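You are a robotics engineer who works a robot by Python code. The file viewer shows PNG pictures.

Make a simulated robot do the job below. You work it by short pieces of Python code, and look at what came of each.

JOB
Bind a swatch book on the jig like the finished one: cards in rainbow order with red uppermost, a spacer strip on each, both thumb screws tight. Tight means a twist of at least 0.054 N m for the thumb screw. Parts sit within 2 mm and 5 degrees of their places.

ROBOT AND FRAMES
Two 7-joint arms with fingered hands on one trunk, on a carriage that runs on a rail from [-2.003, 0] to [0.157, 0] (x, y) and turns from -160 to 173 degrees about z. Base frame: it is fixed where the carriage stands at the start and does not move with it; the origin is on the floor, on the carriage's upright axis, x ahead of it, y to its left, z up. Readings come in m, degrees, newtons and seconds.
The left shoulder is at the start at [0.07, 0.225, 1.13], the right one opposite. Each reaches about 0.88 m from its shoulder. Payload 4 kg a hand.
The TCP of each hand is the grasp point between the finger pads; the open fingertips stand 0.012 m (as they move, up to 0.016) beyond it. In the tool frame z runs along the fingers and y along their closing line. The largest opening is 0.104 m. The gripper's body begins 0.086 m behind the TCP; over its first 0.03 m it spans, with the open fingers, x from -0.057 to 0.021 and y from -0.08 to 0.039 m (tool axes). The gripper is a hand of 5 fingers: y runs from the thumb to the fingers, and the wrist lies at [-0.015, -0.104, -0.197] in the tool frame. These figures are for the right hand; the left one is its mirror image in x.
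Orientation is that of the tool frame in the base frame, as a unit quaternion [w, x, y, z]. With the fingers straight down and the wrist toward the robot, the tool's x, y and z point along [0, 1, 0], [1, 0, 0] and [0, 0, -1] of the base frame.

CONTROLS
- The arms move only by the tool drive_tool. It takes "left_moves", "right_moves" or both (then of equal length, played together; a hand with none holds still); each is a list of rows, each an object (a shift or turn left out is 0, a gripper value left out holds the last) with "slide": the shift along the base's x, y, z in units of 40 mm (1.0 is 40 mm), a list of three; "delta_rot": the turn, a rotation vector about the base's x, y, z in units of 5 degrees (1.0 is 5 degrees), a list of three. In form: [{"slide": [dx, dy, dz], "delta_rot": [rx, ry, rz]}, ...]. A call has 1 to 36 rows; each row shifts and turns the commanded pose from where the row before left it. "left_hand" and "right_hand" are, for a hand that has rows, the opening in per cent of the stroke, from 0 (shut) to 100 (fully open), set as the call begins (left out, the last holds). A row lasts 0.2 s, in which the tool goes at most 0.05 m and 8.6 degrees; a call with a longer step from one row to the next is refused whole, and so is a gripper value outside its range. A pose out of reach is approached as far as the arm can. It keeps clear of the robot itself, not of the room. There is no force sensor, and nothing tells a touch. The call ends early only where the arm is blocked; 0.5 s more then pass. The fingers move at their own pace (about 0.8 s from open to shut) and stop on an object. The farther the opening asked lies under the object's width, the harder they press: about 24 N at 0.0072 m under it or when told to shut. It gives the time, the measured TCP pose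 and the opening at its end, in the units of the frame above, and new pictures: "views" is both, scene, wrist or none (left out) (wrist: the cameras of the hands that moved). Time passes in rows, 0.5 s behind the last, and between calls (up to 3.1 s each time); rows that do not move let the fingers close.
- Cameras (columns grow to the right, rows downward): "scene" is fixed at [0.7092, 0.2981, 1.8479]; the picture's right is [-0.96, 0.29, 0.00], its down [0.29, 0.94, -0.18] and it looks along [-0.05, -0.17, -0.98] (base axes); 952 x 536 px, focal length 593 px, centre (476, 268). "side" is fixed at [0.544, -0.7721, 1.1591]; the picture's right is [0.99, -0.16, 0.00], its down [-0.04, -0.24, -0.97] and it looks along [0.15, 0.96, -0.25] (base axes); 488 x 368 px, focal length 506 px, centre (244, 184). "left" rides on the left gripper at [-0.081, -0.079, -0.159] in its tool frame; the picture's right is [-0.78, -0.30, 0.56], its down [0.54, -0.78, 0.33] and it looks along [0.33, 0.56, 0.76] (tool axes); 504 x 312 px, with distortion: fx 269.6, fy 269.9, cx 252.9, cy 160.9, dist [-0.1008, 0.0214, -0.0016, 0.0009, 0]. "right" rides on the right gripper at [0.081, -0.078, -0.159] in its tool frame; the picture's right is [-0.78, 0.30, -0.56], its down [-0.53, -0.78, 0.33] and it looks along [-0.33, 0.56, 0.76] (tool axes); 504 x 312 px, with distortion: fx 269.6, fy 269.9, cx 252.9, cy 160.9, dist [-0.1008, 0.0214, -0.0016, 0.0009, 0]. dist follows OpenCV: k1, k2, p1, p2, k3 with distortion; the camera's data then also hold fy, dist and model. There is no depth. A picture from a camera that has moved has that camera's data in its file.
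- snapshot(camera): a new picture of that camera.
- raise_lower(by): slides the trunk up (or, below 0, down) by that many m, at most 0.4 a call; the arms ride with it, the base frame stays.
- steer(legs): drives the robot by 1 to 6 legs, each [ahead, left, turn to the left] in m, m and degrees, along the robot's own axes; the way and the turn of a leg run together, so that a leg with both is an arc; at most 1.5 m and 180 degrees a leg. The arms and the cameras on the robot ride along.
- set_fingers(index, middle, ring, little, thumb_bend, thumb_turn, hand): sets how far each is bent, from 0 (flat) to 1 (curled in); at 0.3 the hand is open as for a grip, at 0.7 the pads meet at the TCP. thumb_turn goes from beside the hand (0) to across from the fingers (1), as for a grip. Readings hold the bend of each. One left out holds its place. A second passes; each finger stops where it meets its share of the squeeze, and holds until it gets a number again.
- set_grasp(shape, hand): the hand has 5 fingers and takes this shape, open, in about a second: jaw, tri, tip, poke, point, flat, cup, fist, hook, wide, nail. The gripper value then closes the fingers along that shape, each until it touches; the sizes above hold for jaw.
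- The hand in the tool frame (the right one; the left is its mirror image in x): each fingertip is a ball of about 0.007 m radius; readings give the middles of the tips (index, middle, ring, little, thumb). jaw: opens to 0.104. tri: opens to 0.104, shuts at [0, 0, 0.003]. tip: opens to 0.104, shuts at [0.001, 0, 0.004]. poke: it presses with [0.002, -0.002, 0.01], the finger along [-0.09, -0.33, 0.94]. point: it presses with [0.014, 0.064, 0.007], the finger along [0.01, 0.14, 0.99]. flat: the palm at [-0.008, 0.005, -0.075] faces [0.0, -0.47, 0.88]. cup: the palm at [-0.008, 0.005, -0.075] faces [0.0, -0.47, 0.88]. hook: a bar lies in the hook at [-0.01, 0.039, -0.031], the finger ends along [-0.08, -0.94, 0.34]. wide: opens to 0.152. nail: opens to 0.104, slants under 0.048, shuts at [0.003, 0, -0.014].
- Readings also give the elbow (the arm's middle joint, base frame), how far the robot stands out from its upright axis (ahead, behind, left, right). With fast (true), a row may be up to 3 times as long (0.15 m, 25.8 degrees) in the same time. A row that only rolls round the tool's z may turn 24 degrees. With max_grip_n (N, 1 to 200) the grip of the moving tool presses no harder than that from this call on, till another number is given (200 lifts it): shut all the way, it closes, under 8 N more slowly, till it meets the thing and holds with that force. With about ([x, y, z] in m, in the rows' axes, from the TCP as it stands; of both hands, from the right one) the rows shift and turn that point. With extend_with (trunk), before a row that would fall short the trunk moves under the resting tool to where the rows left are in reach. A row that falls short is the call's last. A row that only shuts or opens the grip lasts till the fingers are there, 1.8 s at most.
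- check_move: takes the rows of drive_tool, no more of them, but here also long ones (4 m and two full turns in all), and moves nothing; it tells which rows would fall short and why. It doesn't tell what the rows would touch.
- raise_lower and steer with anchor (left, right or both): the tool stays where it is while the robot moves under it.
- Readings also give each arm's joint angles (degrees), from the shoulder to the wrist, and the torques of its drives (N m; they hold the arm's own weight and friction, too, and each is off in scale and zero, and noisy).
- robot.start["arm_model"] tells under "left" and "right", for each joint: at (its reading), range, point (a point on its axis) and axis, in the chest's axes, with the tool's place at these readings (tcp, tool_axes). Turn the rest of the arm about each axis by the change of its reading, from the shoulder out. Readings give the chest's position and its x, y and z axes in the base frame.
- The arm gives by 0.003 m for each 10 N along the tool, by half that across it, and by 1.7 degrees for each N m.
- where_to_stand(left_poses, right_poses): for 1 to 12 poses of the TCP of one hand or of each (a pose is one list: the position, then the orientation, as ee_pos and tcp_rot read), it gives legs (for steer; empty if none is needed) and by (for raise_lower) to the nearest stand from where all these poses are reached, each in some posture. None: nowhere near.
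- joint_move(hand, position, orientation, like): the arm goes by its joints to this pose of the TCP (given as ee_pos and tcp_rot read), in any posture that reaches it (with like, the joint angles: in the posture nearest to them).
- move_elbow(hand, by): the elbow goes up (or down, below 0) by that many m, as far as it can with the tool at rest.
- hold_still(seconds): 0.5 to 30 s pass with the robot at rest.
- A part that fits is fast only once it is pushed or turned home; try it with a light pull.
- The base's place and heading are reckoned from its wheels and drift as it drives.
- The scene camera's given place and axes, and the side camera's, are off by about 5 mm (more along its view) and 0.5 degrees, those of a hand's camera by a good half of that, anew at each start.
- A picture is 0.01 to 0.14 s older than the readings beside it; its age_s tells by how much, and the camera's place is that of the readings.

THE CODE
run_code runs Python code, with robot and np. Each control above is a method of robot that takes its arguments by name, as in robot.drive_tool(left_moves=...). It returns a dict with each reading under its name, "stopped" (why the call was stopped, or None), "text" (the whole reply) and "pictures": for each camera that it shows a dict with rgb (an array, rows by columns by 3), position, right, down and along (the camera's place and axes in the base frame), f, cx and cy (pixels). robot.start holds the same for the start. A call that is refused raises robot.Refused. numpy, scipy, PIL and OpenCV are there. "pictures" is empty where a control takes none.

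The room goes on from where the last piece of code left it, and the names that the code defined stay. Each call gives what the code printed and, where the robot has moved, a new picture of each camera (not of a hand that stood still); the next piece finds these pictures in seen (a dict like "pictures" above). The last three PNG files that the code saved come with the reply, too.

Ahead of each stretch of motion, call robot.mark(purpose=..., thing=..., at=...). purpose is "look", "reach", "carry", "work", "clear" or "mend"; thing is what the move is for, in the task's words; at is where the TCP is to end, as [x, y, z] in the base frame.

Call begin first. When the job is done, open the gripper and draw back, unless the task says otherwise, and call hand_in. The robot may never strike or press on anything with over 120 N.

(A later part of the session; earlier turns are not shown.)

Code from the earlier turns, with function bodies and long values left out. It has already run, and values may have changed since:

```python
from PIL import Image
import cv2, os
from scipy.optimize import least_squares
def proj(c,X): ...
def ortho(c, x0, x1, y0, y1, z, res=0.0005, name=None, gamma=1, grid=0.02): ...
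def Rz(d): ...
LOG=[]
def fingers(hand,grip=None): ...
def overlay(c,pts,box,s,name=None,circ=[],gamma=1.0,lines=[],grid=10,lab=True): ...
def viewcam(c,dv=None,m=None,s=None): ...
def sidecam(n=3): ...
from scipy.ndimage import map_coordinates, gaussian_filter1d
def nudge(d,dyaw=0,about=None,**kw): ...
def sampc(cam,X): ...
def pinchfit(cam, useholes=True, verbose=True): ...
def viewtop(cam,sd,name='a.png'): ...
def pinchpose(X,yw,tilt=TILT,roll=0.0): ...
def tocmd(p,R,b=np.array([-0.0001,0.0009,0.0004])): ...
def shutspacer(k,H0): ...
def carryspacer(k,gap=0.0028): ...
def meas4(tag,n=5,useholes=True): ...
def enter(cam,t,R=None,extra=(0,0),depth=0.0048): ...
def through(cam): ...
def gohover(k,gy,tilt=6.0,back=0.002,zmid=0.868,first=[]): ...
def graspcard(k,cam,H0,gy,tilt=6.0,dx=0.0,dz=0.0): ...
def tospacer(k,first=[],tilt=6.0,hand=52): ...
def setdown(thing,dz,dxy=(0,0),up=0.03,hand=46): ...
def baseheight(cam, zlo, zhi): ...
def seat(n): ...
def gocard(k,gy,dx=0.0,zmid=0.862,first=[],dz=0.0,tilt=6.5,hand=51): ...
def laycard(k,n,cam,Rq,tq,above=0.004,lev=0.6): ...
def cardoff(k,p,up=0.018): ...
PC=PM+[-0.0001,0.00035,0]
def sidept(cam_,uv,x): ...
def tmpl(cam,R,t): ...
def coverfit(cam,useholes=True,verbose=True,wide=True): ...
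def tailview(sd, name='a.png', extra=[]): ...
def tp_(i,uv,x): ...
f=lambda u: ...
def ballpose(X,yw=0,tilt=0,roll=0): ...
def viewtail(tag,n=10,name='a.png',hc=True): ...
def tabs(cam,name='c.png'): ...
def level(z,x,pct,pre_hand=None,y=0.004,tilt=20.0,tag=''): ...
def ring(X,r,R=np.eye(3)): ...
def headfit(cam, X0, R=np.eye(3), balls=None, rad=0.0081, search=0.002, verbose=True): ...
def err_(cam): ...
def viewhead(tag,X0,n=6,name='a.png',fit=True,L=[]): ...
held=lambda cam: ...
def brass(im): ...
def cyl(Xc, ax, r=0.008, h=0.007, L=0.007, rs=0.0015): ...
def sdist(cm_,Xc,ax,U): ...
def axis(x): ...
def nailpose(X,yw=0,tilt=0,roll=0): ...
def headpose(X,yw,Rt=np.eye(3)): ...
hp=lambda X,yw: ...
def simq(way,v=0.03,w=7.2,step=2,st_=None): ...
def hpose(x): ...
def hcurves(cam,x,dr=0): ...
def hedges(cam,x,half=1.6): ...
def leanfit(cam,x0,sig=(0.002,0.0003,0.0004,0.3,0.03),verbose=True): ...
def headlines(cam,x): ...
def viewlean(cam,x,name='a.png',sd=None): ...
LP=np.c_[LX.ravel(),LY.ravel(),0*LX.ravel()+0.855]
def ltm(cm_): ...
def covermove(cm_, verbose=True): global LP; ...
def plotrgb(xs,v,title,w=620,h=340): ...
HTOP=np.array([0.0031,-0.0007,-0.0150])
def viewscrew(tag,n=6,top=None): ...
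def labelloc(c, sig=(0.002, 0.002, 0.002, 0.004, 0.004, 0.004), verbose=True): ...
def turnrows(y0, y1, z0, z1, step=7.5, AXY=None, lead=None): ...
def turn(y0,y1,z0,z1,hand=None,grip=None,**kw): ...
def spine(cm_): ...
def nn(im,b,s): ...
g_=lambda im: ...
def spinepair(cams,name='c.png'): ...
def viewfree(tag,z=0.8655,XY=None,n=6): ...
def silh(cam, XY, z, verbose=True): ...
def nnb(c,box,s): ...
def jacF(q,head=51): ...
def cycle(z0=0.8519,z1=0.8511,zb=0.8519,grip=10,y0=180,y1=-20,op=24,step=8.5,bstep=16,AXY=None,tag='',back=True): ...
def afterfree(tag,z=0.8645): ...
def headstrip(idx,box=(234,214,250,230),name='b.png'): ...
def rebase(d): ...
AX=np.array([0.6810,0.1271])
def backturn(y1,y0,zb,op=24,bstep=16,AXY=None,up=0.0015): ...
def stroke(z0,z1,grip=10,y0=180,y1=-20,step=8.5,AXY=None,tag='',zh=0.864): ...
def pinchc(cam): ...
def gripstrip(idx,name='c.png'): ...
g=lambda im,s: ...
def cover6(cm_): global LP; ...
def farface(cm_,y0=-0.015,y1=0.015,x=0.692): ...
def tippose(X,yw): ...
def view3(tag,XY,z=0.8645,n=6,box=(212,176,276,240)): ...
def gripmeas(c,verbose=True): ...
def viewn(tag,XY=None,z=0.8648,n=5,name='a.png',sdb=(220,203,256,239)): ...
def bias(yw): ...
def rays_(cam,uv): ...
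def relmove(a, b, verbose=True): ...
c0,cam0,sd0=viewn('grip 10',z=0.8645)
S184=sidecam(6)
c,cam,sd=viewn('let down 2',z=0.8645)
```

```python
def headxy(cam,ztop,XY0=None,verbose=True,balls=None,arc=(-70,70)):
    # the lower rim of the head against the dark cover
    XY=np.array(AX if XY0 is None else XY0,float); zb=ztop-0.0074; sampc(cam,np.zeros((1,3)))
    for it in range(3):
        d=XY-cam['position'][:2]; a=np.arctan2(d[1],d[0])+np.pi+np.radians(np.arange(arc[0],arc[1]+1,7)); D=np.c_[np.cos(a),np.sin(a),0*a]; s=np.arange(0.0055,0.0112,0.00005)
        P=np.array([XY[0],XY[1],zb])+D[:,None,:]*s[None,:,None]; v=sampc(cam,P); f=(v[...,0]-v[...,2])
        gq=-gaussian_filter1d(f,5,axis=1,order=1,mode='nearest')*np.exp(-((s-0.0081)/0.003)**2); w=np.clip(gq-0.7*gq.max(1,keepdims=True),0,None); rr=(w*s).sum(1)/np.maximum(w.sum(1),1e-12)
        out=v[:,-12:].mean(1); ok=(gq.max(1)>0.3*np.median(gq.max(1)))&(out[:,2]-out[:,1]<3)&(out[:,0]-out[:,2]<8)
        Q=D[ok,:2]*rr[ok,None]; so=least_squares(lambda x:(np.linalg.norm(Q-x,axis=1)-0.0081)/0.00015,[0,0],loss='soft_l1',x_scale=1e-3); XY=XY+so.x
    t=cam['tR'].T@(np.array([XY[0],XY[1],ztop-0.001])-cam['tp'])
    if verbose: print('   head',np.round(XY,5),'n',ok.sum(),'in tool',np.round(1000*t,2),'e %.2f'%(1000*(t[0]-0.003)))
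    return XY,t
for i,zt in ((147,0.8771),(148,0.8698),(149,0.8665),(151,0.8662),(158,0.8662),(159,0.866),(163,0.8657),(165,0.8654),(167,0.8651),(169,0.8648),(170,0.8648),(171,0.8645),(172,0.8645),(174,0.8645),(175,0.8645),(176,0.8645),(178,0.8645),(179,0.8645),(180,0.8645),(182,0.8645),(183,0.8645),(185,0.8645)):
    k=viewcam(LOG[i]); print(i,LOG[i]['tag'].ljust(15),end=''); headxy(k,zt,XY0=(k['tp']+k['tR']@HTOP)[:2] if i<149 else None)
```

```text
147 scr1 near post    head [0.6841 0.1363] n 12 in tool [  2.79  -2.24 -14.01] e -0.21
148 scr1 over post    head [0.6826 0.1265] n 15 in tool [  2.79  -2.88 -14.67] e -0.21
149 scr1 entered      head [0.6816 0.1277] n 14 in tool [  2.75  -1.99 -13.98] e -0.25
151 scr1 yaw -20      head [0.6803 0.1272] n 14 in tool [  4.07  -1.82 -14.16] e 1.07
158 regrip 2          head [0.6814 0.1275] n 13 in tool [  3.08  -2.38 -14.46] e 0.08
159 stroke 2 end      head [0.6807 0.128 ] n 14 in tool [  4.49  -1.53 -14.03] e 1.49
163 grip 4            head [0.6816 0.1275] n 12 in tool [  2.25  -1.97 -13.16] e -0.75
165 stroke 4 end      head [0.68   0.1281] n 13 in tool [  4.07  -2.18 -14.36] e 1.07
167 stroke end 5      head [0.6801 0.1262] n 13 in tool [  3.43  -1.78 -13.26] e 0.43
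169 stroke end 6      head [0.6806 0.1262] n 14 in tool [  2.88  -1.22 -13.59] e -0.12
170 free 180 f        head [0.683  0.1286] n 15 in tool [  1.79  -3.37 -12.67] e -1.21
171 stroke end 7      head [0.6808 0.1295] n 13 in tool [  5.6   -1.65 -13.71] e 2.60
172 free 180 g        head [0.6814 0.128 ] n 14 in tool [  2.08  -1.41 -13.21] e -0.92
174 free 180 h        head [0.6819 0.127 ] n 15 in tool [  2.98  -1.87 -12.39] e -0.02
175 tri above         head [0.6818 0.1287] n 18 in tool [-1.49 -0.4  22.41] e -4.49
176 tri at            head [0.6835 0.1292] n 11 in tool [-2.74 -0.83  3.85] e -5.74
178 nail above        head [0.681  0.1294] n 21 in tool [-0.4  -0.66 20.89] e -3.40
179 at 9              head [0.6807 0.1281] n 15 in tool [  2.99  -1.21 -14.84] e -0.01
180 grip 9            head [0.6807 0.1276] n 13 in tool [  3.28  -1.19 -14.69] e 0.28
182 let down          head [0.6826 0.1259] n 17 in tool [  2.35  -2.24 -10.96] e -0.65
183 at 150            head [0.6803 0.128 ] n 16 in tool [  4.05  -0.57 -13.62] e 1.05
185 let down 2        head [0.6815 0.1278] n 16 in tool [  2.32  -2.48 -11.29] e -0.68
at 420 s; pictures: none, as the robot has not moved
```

```python
from scipy.spatial import ConvexHull
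def outline(cam,X,H=0.008,r=0.008,ch=0.0006):
    a=np.linspace(0,2*np.pi,90,endpoint=False); D=np.c_[np.cos(a),np.sin(a),0*a]
    P=np.vstack([X+D*rr+[0,0,-dz] for rr,dz in ((r-ch,0),(r,ch),(r,H-ch),(r-ch,H))]); U=proj(cam,P); h=U[ConvexHull(U).vertices]; c_=h.mean(0)
    ang=np.arctan2(*(h-c_).T[::-1]); o=np.argsort(ang); t=np.linspace(-np.pi,np.pi,60,endpoint=False); R_=np.interp(t,ang[o],np.linalg.norm(h-c_,axis=1)[o],period=2*np.pi); return c_+np.c_[np.cos(t),np.sin(t)]*R_[:,None],h
def sedges(cam,X,half=2.5):
    U,_=outline(cam,X); tg=np.roll(U,-1,0)-np.roll(U,1,0); n=np.c_[tg[:,1],-tg[:,0]]; n/=np.linalg.norm(n,axis=1,keepdims=True); sampc(cam,np.zeros((1,3)))
    s=np.arange(-half-1,half+1,0.05); Q=U[:,None]+s[None,:,None]*n[:,None]; v=np.stack([map_coordinates(sp,[Q[...,1],Q[...,0]],order=3,prefilter=False) for sp in cam['spl']],-1)
    ins=v[:,10:25].mean(1); out=v[:,-20:].mean(1); dv=out-ins; f=(v*dv[:,None]).sum(2)/np.linalg.norm(dv,axis=1)[:,None]
    gq=gaussian_filter1d(f,6,axis=1,order=1,mode='nearest')*np.exp(-(s/(half*1.5))**2); w=np.clip(gq-0.7*gq.max(1,keepdims=True),0,None); o=(w*s).sum(1)/np.maximum(w.sum(1),1e-9)
    ok=(np.linalg.norm(dv,axis=1)>14)&(out[:,2]-out[:,1]<2); return (U+o[:,None]*n)[ok]
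def pdist(Q,h):
    c_=h.mean(0); ang=np.arctan2(*(h-c_).T[::-1]); o=np.argsort(ang); return np.linalg.norm(Q-c_,axis=1)-np.interp(np.arctan2(*(Q-c_).T[::-1]),ang[o],np.linalg.norm(h-c_,axis=1)[o],period=2*np.pi)
def cylfit(cams,X0,zfix=False,verbose=True,free=False):
    X=np.array(X0,float); H,r_=0.008,0.008
    for it in range(3):
        E=[sedges(k,X) for k in cams]
        f_=lambda x:np.r_[np.concatenate([pdist(Q,outline(k,x[:3],x[3],x[4])[1]) for k,Q in zip(cams,E)])/0.3,(x[2]-X0[2])/(1e-6 if zfix else 0.01),(x[3]-0.008)/(0.01 if free else 1e-6),(x[4]-0.008)/(0.01 if free else 1e-6)]
        s=least_squares(f_,np.r_[X,H,r_],loss='soft_l1',x_scale=1e-3,diff_step=1e-5); X=s.x[:3]
    if verbose: print('   head top',np.round(X,5),'H,r',np.round(1000*s.x[3:],2),'rms px %.2f'%(0.3*np.sqrt(np.mean(s.fun**2))),[len(q) for q in E])
    return X,E
def lab2(c,x0=np.zeros(3)):
    # label fit that starts from where the cover is known to lie
    global LP
    base=LP.copy(); LP=(base-PC)@Rz(np.degrees(x0[2])).T+PC+[x0[0],x0[1],0]
    try: k=labelloc(c)
    finally: LP=base
    return k
x183=covermove(viewcam(LOG[183])); ka=lab2(LOG[182],x183); kb=lab2(LOG[183],x183)
X,E=cylfit([ka,kb],[0.6803,0.1275,0.8645]); cylfit([ka,kb],X,free=True)
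ims=[]
for k,Q in zip((ka,kb),E):
    bx=(200,165,275,240); im=overlay(k,{},bx,12,None,gamma=0.6,lines=[np.array([[0.644,0.1362,0.855],[0.692,0.1362,0.855]]),ring([0.6541,0.1272,0.855],0.003)]); U=outline(k,X)[0]
    for u in U: cv2.circle(im,(int((u[0]-bx[0]+0.5)*12),int((u[1]-bx[1]+0.5)*12)),1,(0,255,255),-1)
    for u in Q: cv2.circle(im,(int((u[0]-bx[0]+0.5)*12),int((u[1]-bx[1]+0.5)*12)),2,(255,0,0),-1)
    ims.append(im)
Image.fromarray(np.hstack(ims)).save('a.png')
Image.fromarray(np.hstack([ortho(k,0.636,0.700,0.085,0.145,0.855,res=0.00007,gamma=0.65,grid=0.005) for k in (ka,kb)])).save('b.png')
```

```text
cover moved [-2.2  -0.28] yaw 1.57 n 7776 cost/n 0.15
   by label: tcp [0.6849 0.1286 0.853 ] tip [0.6817 0.1283 0.856 ] rot [ 0.58 -0.43  0.03] n 2796 jig px {'j_ln': [-0.1, 1.1]}
   by label: tcp [0.6812 0.1321 0.8491] tip [0.6804 0.1291 0.8523] rot [-0.29  0.89  0.07] n 7776 jig px {'j_rn': [0.49, 1.32]}
   head top [0.6804 0.1277 0.8639] H,r [8. 8.] rms px 0.63 [56, 53]
   head top [0.6804 0.1277 0.8643] H,r [8.8 7.8] rms px 0.63 [57, 53]
at 420 s; pictures: a.png, b.png
```

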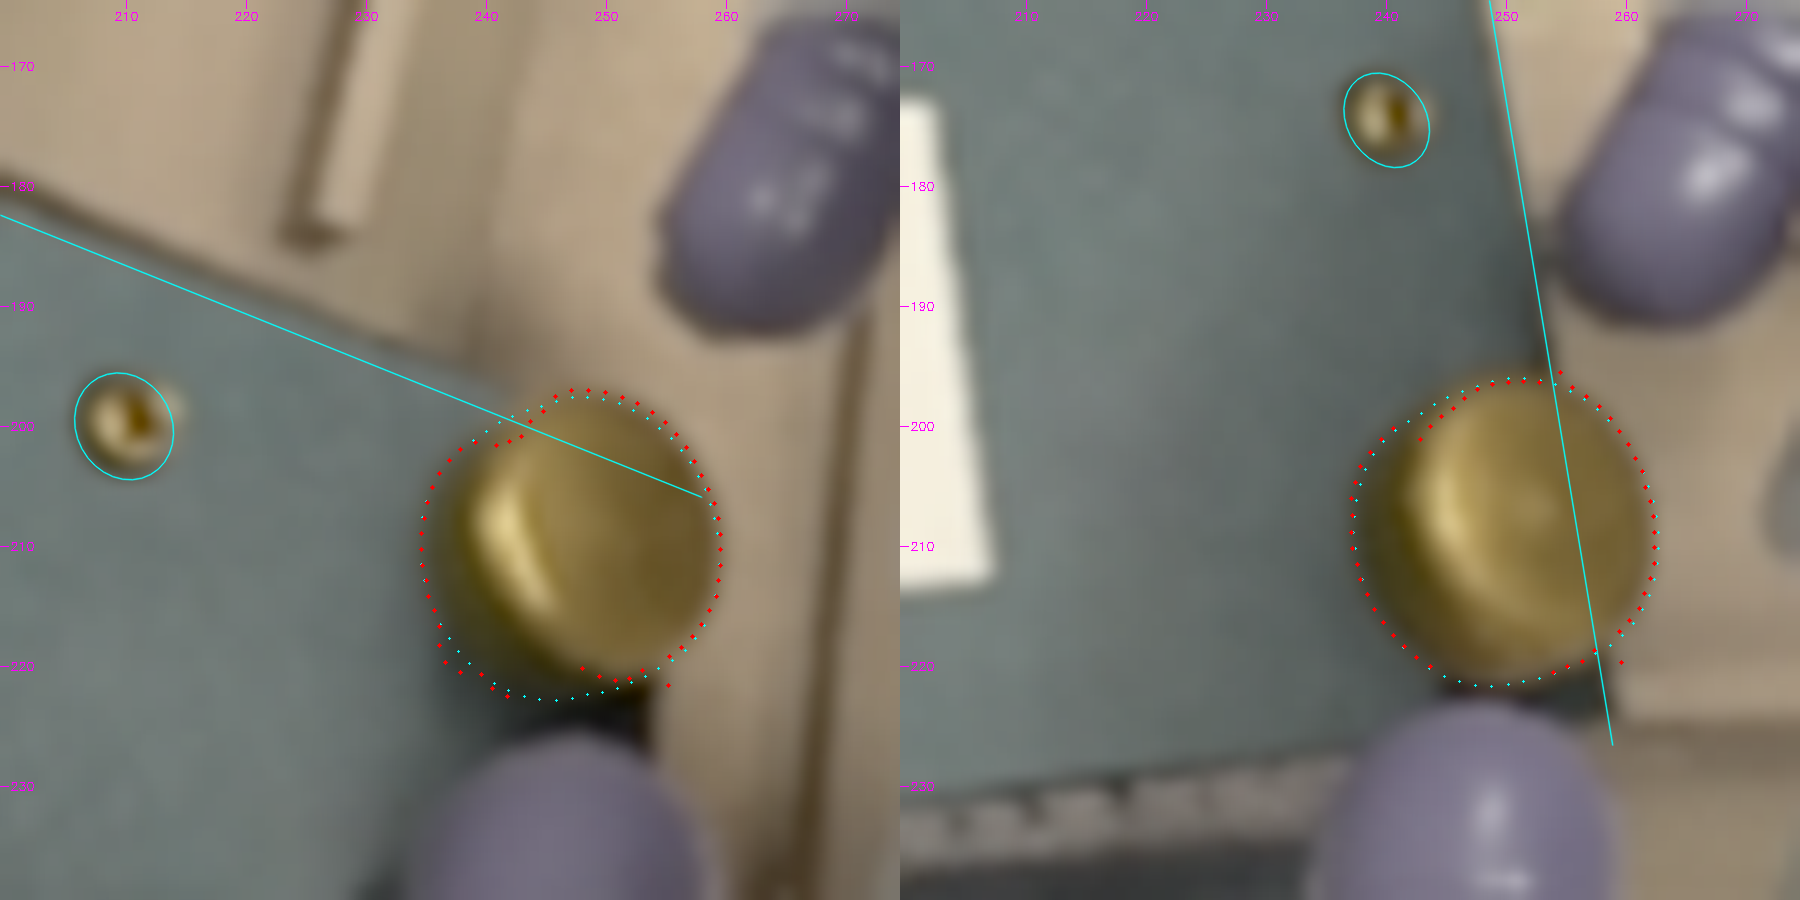

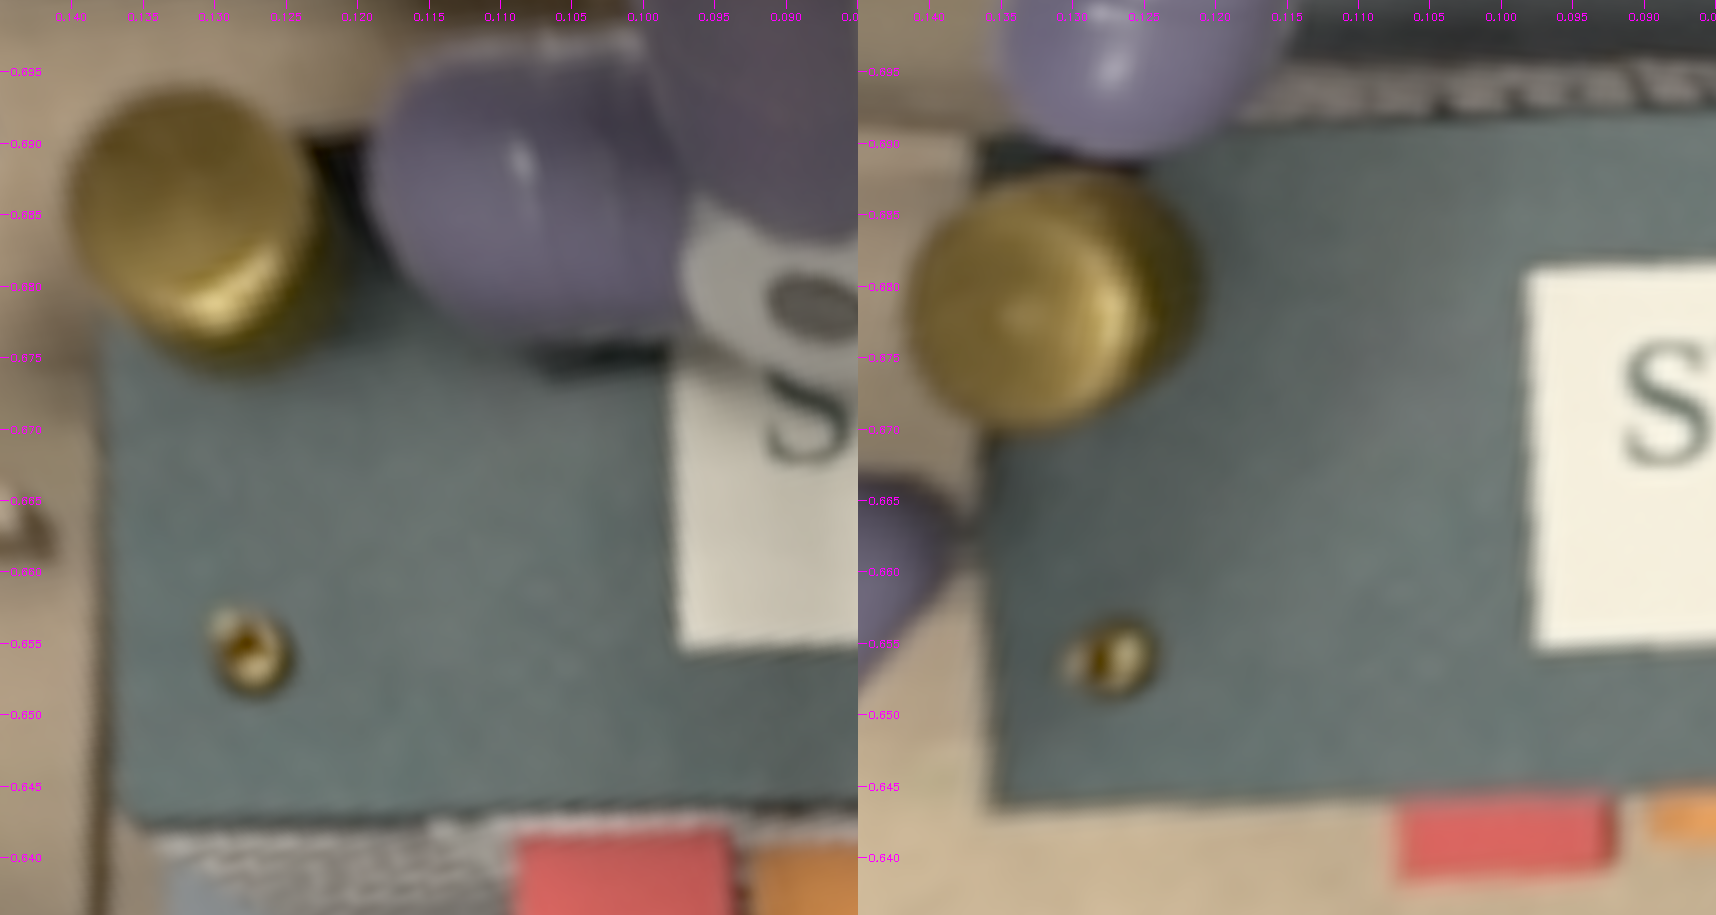

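```python
robot.mark(purpose='reach',thing='first thumb screw',at=[0.681,0.1315,0.8487])
nudge([0.0008,0.0004,-0.0036],hand=22,nmin=2)
c,cam,sd=viewn('at 150 b',z=0.8643); headxy(cam,0.8643); k=labelloc(c); headxy(k,0.8643); print(np.round(pinchc(k),4),c['r']['right_joint torques'])
```

```text
t 421.1 stop None p [0.6813 0.1305 0.8484] yaw 149.74 tilt -1.86 0.25 w 0.0211 q [51.0, 69.3, -72.6, 92.6, 117.0, -66.5, -90.7] chest [0.1576, -0.0, 1.2323]
   rows 2 meas-cmd mm [0.5278 0.3494 0.0599]
look 186 at 150 b
 loc at 150 b j_rn rms 0.03
   tcp(map) [0.681  0.1317 0.849 ] true-cmd [0.2 1.5 0.7] [-0.08  0.06 -0.2 ]
   pinch [0.6807 0.1283 0.8633] balls [[0.6667, 0.1365, 0.8642], [0.6937, 0.1211, 0.8649]] tips [[3.0, 15.3, -14.7], [2.8, -15.7, -16.5]]
   head [0.681  0.1279] n 14 in tool [  3.24  -1.37 -14.36] e 0.24
   by label: tcp [0.6818 0.1321 0.8482] tip [0.6809 0.129  0.8513] rot [-0.24  0.76 -0.44] n 7776 jig px {'j_rn': [-1.2, 1.09]}
   head [0.682  0.1279] n 14 in tool [  3.64  -1.69 -15.17] e 0.64
[0.6816 0.1288 0.8625] [9.72, 7.53, 9.38, 0.93, 0.85, -0.18, 0.11]
at 421 s; pictures: scene, right, side, a.png
```

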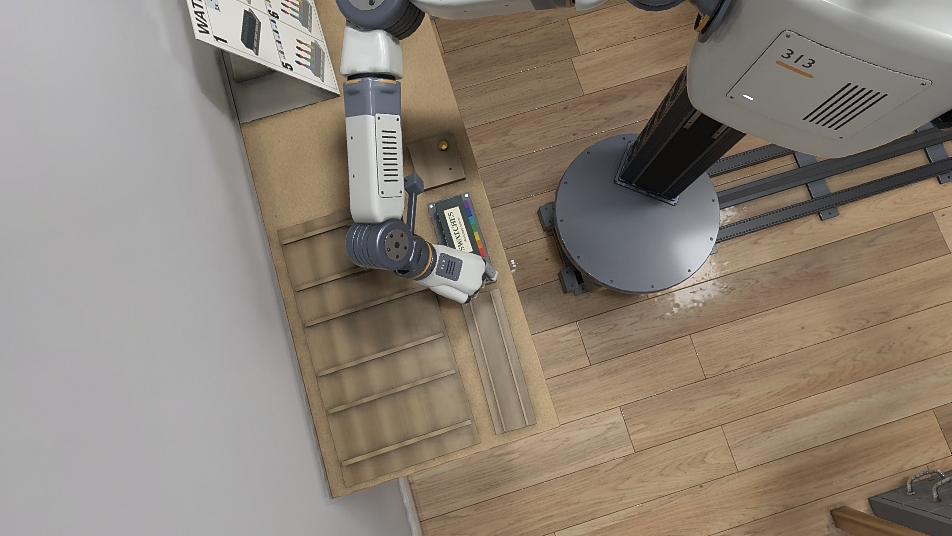

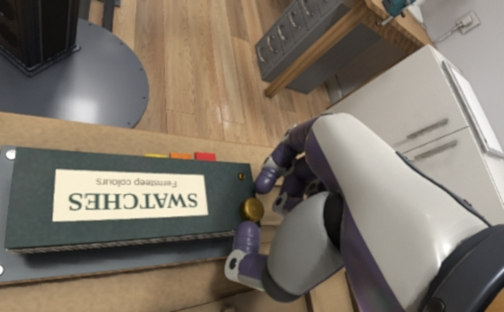

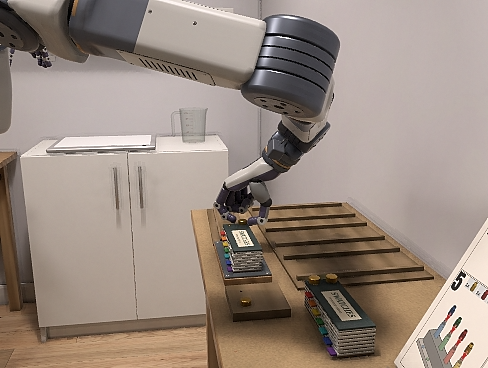

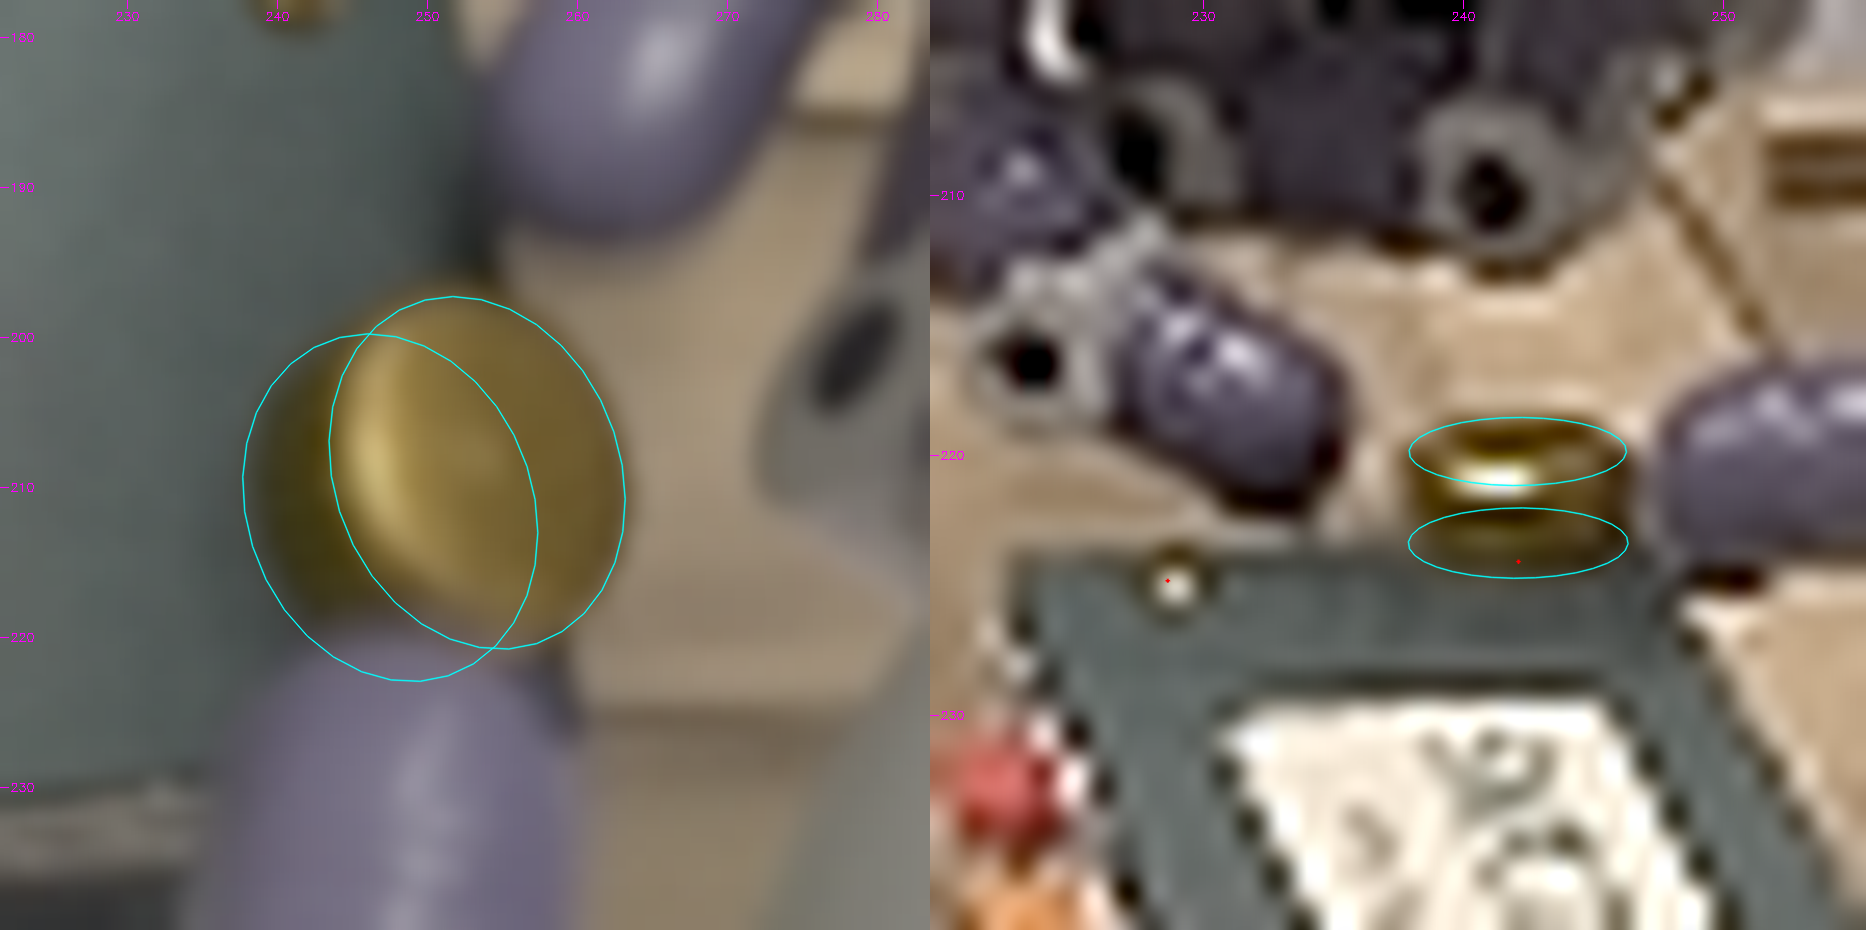

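```python
robot.mark(purpose='work',thing='first thumb screw',at=[0.681,0.1315,0.847])
fingers(0,5)
ca,cama,sda=viewn('light 11',z=0.8643,name='b.png'); headxy(cama,0.8643); gripmeas(ca); print(ca['r']['right_joint torques'])
nudge([0,0,-0.0035],nmin=2)
c,cam,sd=viewn('pressed 11',z=0.8643); headxy(cam,0.8643); gripmeas(c); relmove(ca,c); print(c['r']['right_joint torques'])
print(np.round(-jacF(c['r']['right_joint angles'])[0].T,3))
```

```text
t 422.8 stop None p [0.6812 0.1302 0.8489] yaw 149.74 tilt -1.90 0.10 w 0.0111 q [51.0, 69.3, -72.5, 92.7, 117.1, -66.5, -90.7] chest [0.1575, -0.0001, 1.2323]
   tips [[0.004, 0.0117, -0.0127], [-0.0086, -0.0047, -0.0531], [-0.025, -0.007, -0.0608], [-0.0353, -0.0076, -0.0661], [0.0015, -0.0134, -0.0154]] [0.74, 0.97, 0.98, 0.99, 0.5, 1.0]
look 187 light 11
 loc light 11  rms 0.00
   tcp(map) [0.6814 0.1309 0.8492] true-cmd [0.7 0.8 0.8] [-0.02  0.04 -0.15]
   pinch [0.6811 0.1276 0.8634] balls [[0.6697, 0.1331, 0.8623], [0.6927, 0.1226, 0.8641]] tips [[4.0, 11.7, -12.7], [1.5, -13.4, -15.4]]
   head [0.681  0.1273] n 13 in tool [  3.4   -0.97 -14.17] e 0.40
   index 259.46 thumb 249.93 head 251.72 (w 23.6)  twist -9.53  ecc -2.98
[9.89, 7.26, 8.89, 1.3, 0.88, -0.08, 0.08]
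t 423.7 stop None p [0.6829 0.131  0.8475] yaw 149.74 tilt -1.90 0.10 w 0.0111 q [50.8, 69.1, -72.5, 92.2, 117.1, -66.5, -91.0] chest [0.1566, 0.0004, 1.2323]
   rows 2 meas-cmd mm [2.1278 0.8494 2.6599]
look 188 pressed 11
 loc pressed 11  rms 0.00
   tcp(map) [0.682  0.1309 0.8467] true-cmd [1.2 0.7 1.8] [-0.03 -0.01 -0.16]
   pinch [0.6816 0.1275 0.8609] balls [[0.6691, 0.1335, 0.8608], [0.6928, 0.1209, 0.8613]] tips [[4.2, 12.9, -13.7], [3.2, -13.9, -15.1]]
   head [0.6818 0.1263] n 12 in tool [  4.04  -1.54 -16.69] e 1.04
   index 259.68 thumb 250.00 head 252.43 (w 23.9)  twist -9.68  ecc -2.41
   hand moved mm [ 0.29  0.7  -1.25] deg [ 0.033 -0.019 -0.065] +- 0.006 n 237 e 0.177
[7.37, 5.81, 6.04, 0.39, 0.11, 0.1, 0.11]
[[-0.242 -0.358 -0.193  0.37   0.163 -0.106  0.028]
 [-0.299  0.391 -0.276 -0.094 -0.083 -0.193  0.025]
 [-0.364 -0.064 -0.312 -0.108 -0.106  0.014 -0.009]]
at 424 s; pictures: scene, right, side, b.png, a.png
```

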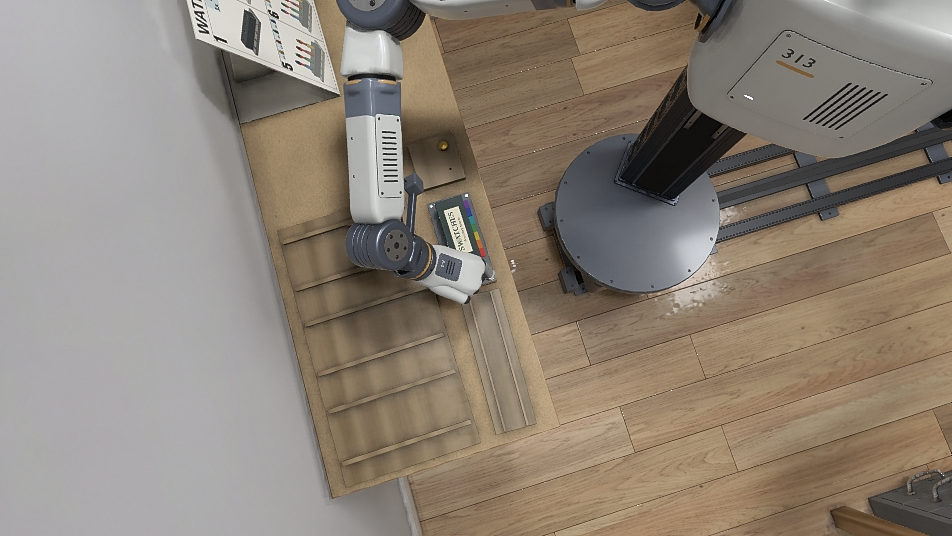

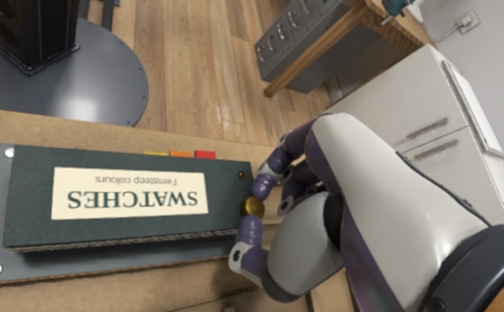

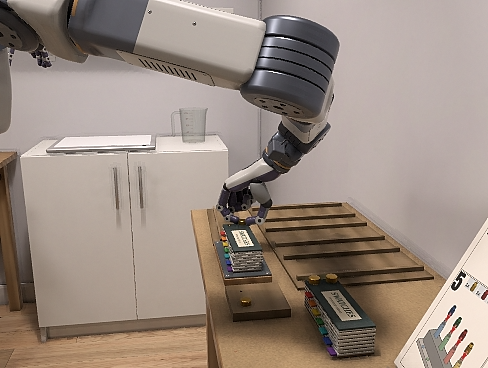

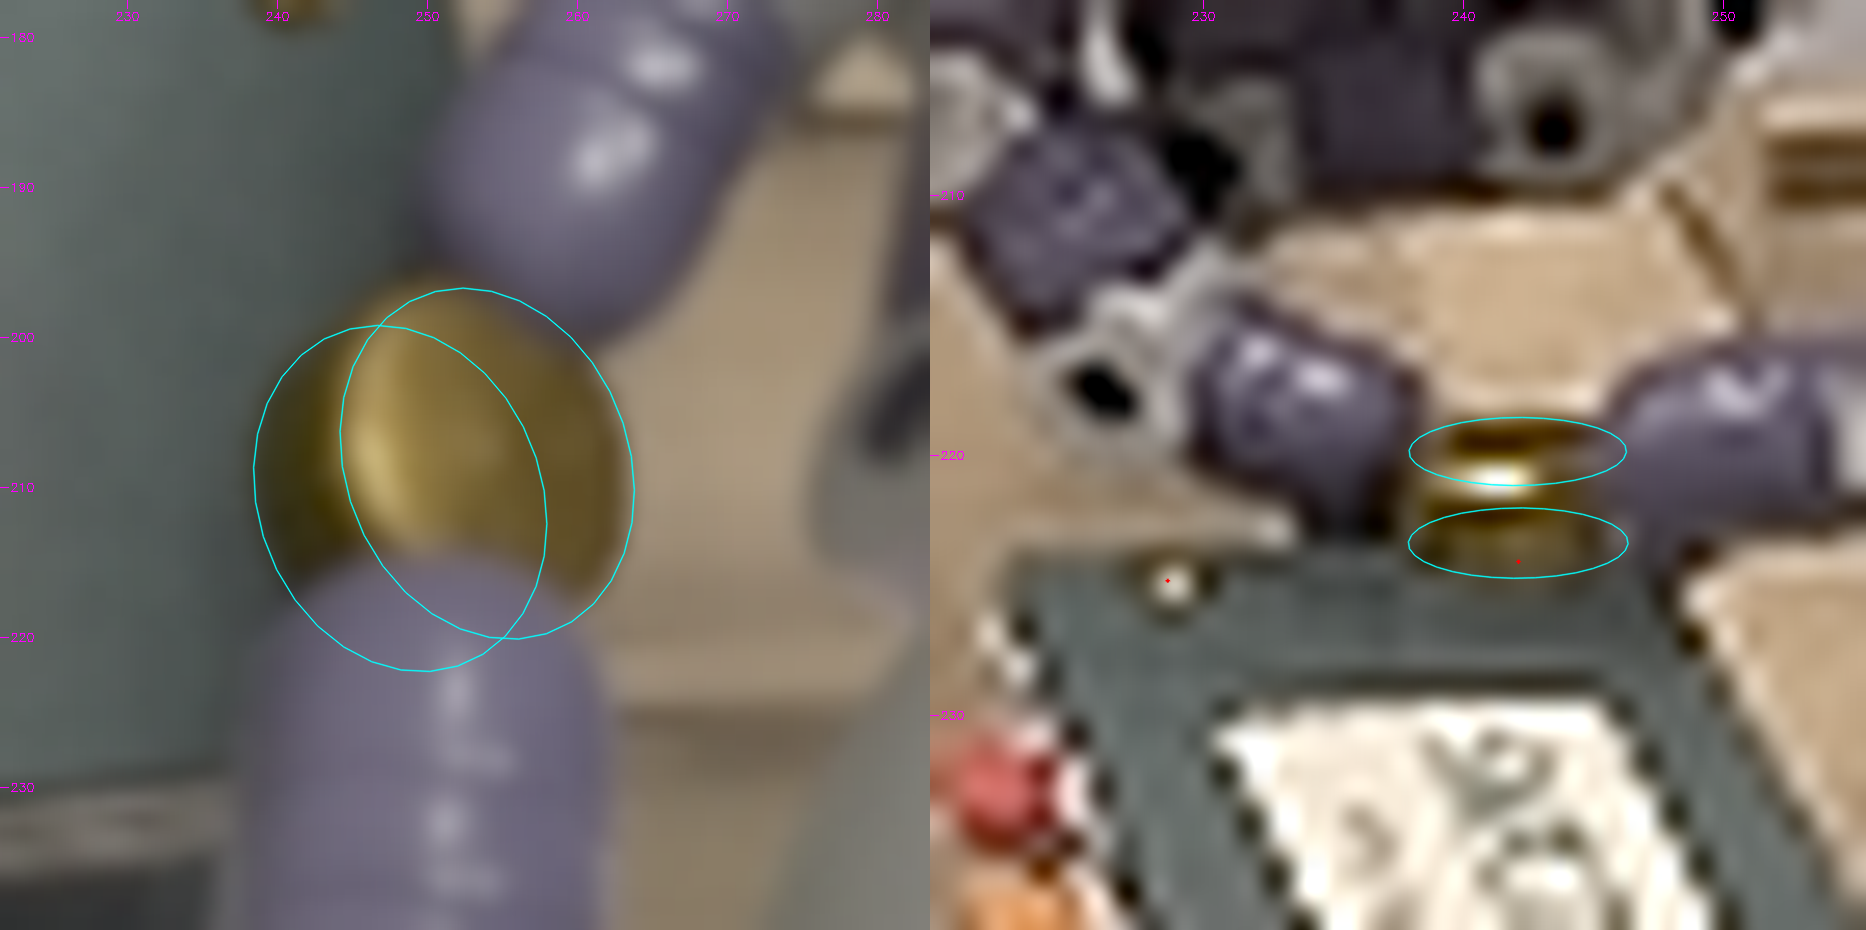

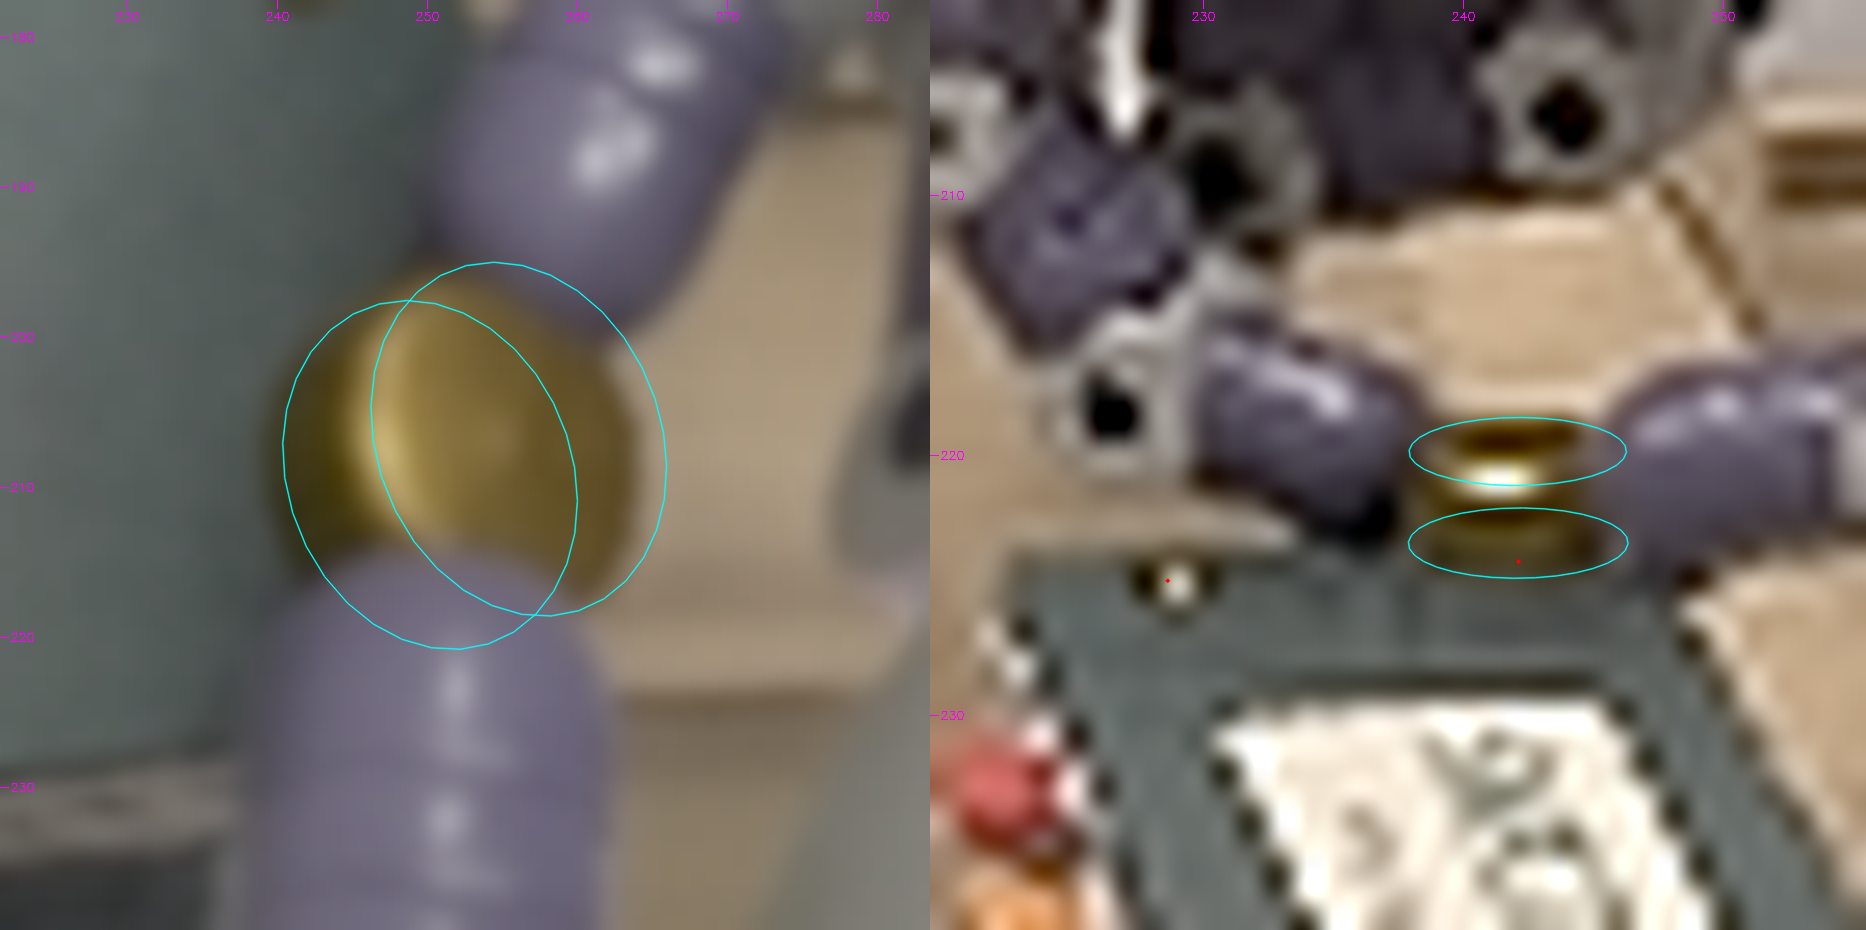

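```python
def headpx(c,verbose=True):
    # where the head's outline lies in the hand picture
    k=viewcam(c); X0=k['tp']+k['tR']@np.array([0.0034,-0.001,-0.0155]); X,E=cylfit([k],X0,zfix=True,verbose=False); t=k['tR'].T@(X-k['tp'])
    if verbose: print('   head in tool',np.round(1000*t,2),len(E[0]))
    return t
def state(tag,ref=None,name='a.png'):
    c,cam,sd=viewn(tag,z=0.8643,name=name); t=headpx(c); gripmeas(c); print('   torques',c['r']['right_joint torques'])
    if ref is not None: relmove(ref,c)
    return c,t
headpx(LOG[187]); t0=headpx(LOG[188]); ref=LOG[188]
fingers(0,12); c1,t1=state('12 N',ref,'b.png')
if abs(t1[0]-t0[0])<0.0006 and c1['r']['right_width']>0.009:
    fingers(0,20); c2,t2=state('20 N',c1)
```

```text
head in tool [  3.97  -1.32 -15.51] 36
   head in tool [  3.53  -0.66 -15.49] 36
t 424.9 stop None p [0.6828 0.1309 0.8475] yaw 149.74 tilt -1.90 0.10 w 0.0107 q [50.8, 69.1, -72.5, 92.3, 117.1, -66.5, -91.0] chest [0.1567, 0.0003, 1.2322]
   tips [[0.0028, 0.0121, -0.0131], [-0.0092, -0.003, -0.0558], [-0.0248, -0.0046, -0.0649], [-0.0371, -0.0059, -0.0689], [0.0032, -0.0139, -0.0151]] [0.74, 1.0, 1.0, 1.0, 0.5, 1.0]
look 189 12 N
 loc 12 N  rms 0.00
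   tcp(map) [0.6819 0.1308 0.8467] true-cmd [1.1 0.7 1.8] [-0.04 -0.01 -0.15]
   pinch [0.6816 0.1274 0.8609] balls [[0.6704, 0.1342, 0.8602], [0.6928, 0.1208, 0.8613]] tips [[2.8, 12.1, -13.1], [3.2, -13.9, -15.1]]
   head in tool [  3.31  -0.77 -15.49] 35
   index 260.34 thumb 249.88 head 252.59 (w 23.9)  twist -10.46  ecc -2.52
   torques [7.75, 6.6, 6.65, 0.55, 0.18, 0.09, 0.12]
   hand moved mm [-0.01  0.17 -0.39] deg [-0.015 -0.004  0.034] +- 0.002 n 248 e 0.091
t 425.6 stop None p [0.6826 0.1309 0.8476] yaw 149.74 tilt -1.90 0.10 w 0.0103 q [50.8, 69.1, -72.5, 92.3, 117.1, -66.5, -90.9] chest [0.1566, 0.0002, 1.2322]
   tips [[0.0028, 0.0121, -0.0131], [-0.0085, -0.002, -0.0595], [-0.0248, -0.0046, -0.0649], [-0.0373, -0.0058, -0.0698], [0.0032, -0.0139, -0.0151]] [0.74, 1.0, 1.0, 1.0, 0.5, 1.0]
look 190 20 N
 loc 20 N j_rn rms 0.04
   tcp(map) [0.6809 0.1318 0.8468] true-cmd [0.1 1.6 2. ] [-0.03 -0.   -0.22]
   pinch [0.6806 0.1284 0.8611] balls [[0.6695, 0.1352, 0.8603], [0.6918, 0.1218, 0.8614]] tips [[2.8, 12.1, -13.1], [3.2, -13.9, -15.1]]
   head in tool [  3.38  -1.12 -15.5 ] 35
   index 260.14 thumb 249.58 head 252.52 (w 24.0)  twist -10.56  ecc -2.34
   torques [7.93, 6.82, 7.19, 0.85, 0.15, 0.13, 0.01]
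   hand moved mm [-0.1  -0.21  0.09] deg [0.01  0.008 0.008] +- 0.003 n 253 e 0.092
at 426 s; pictures: scene, side, b.png, a.png
```

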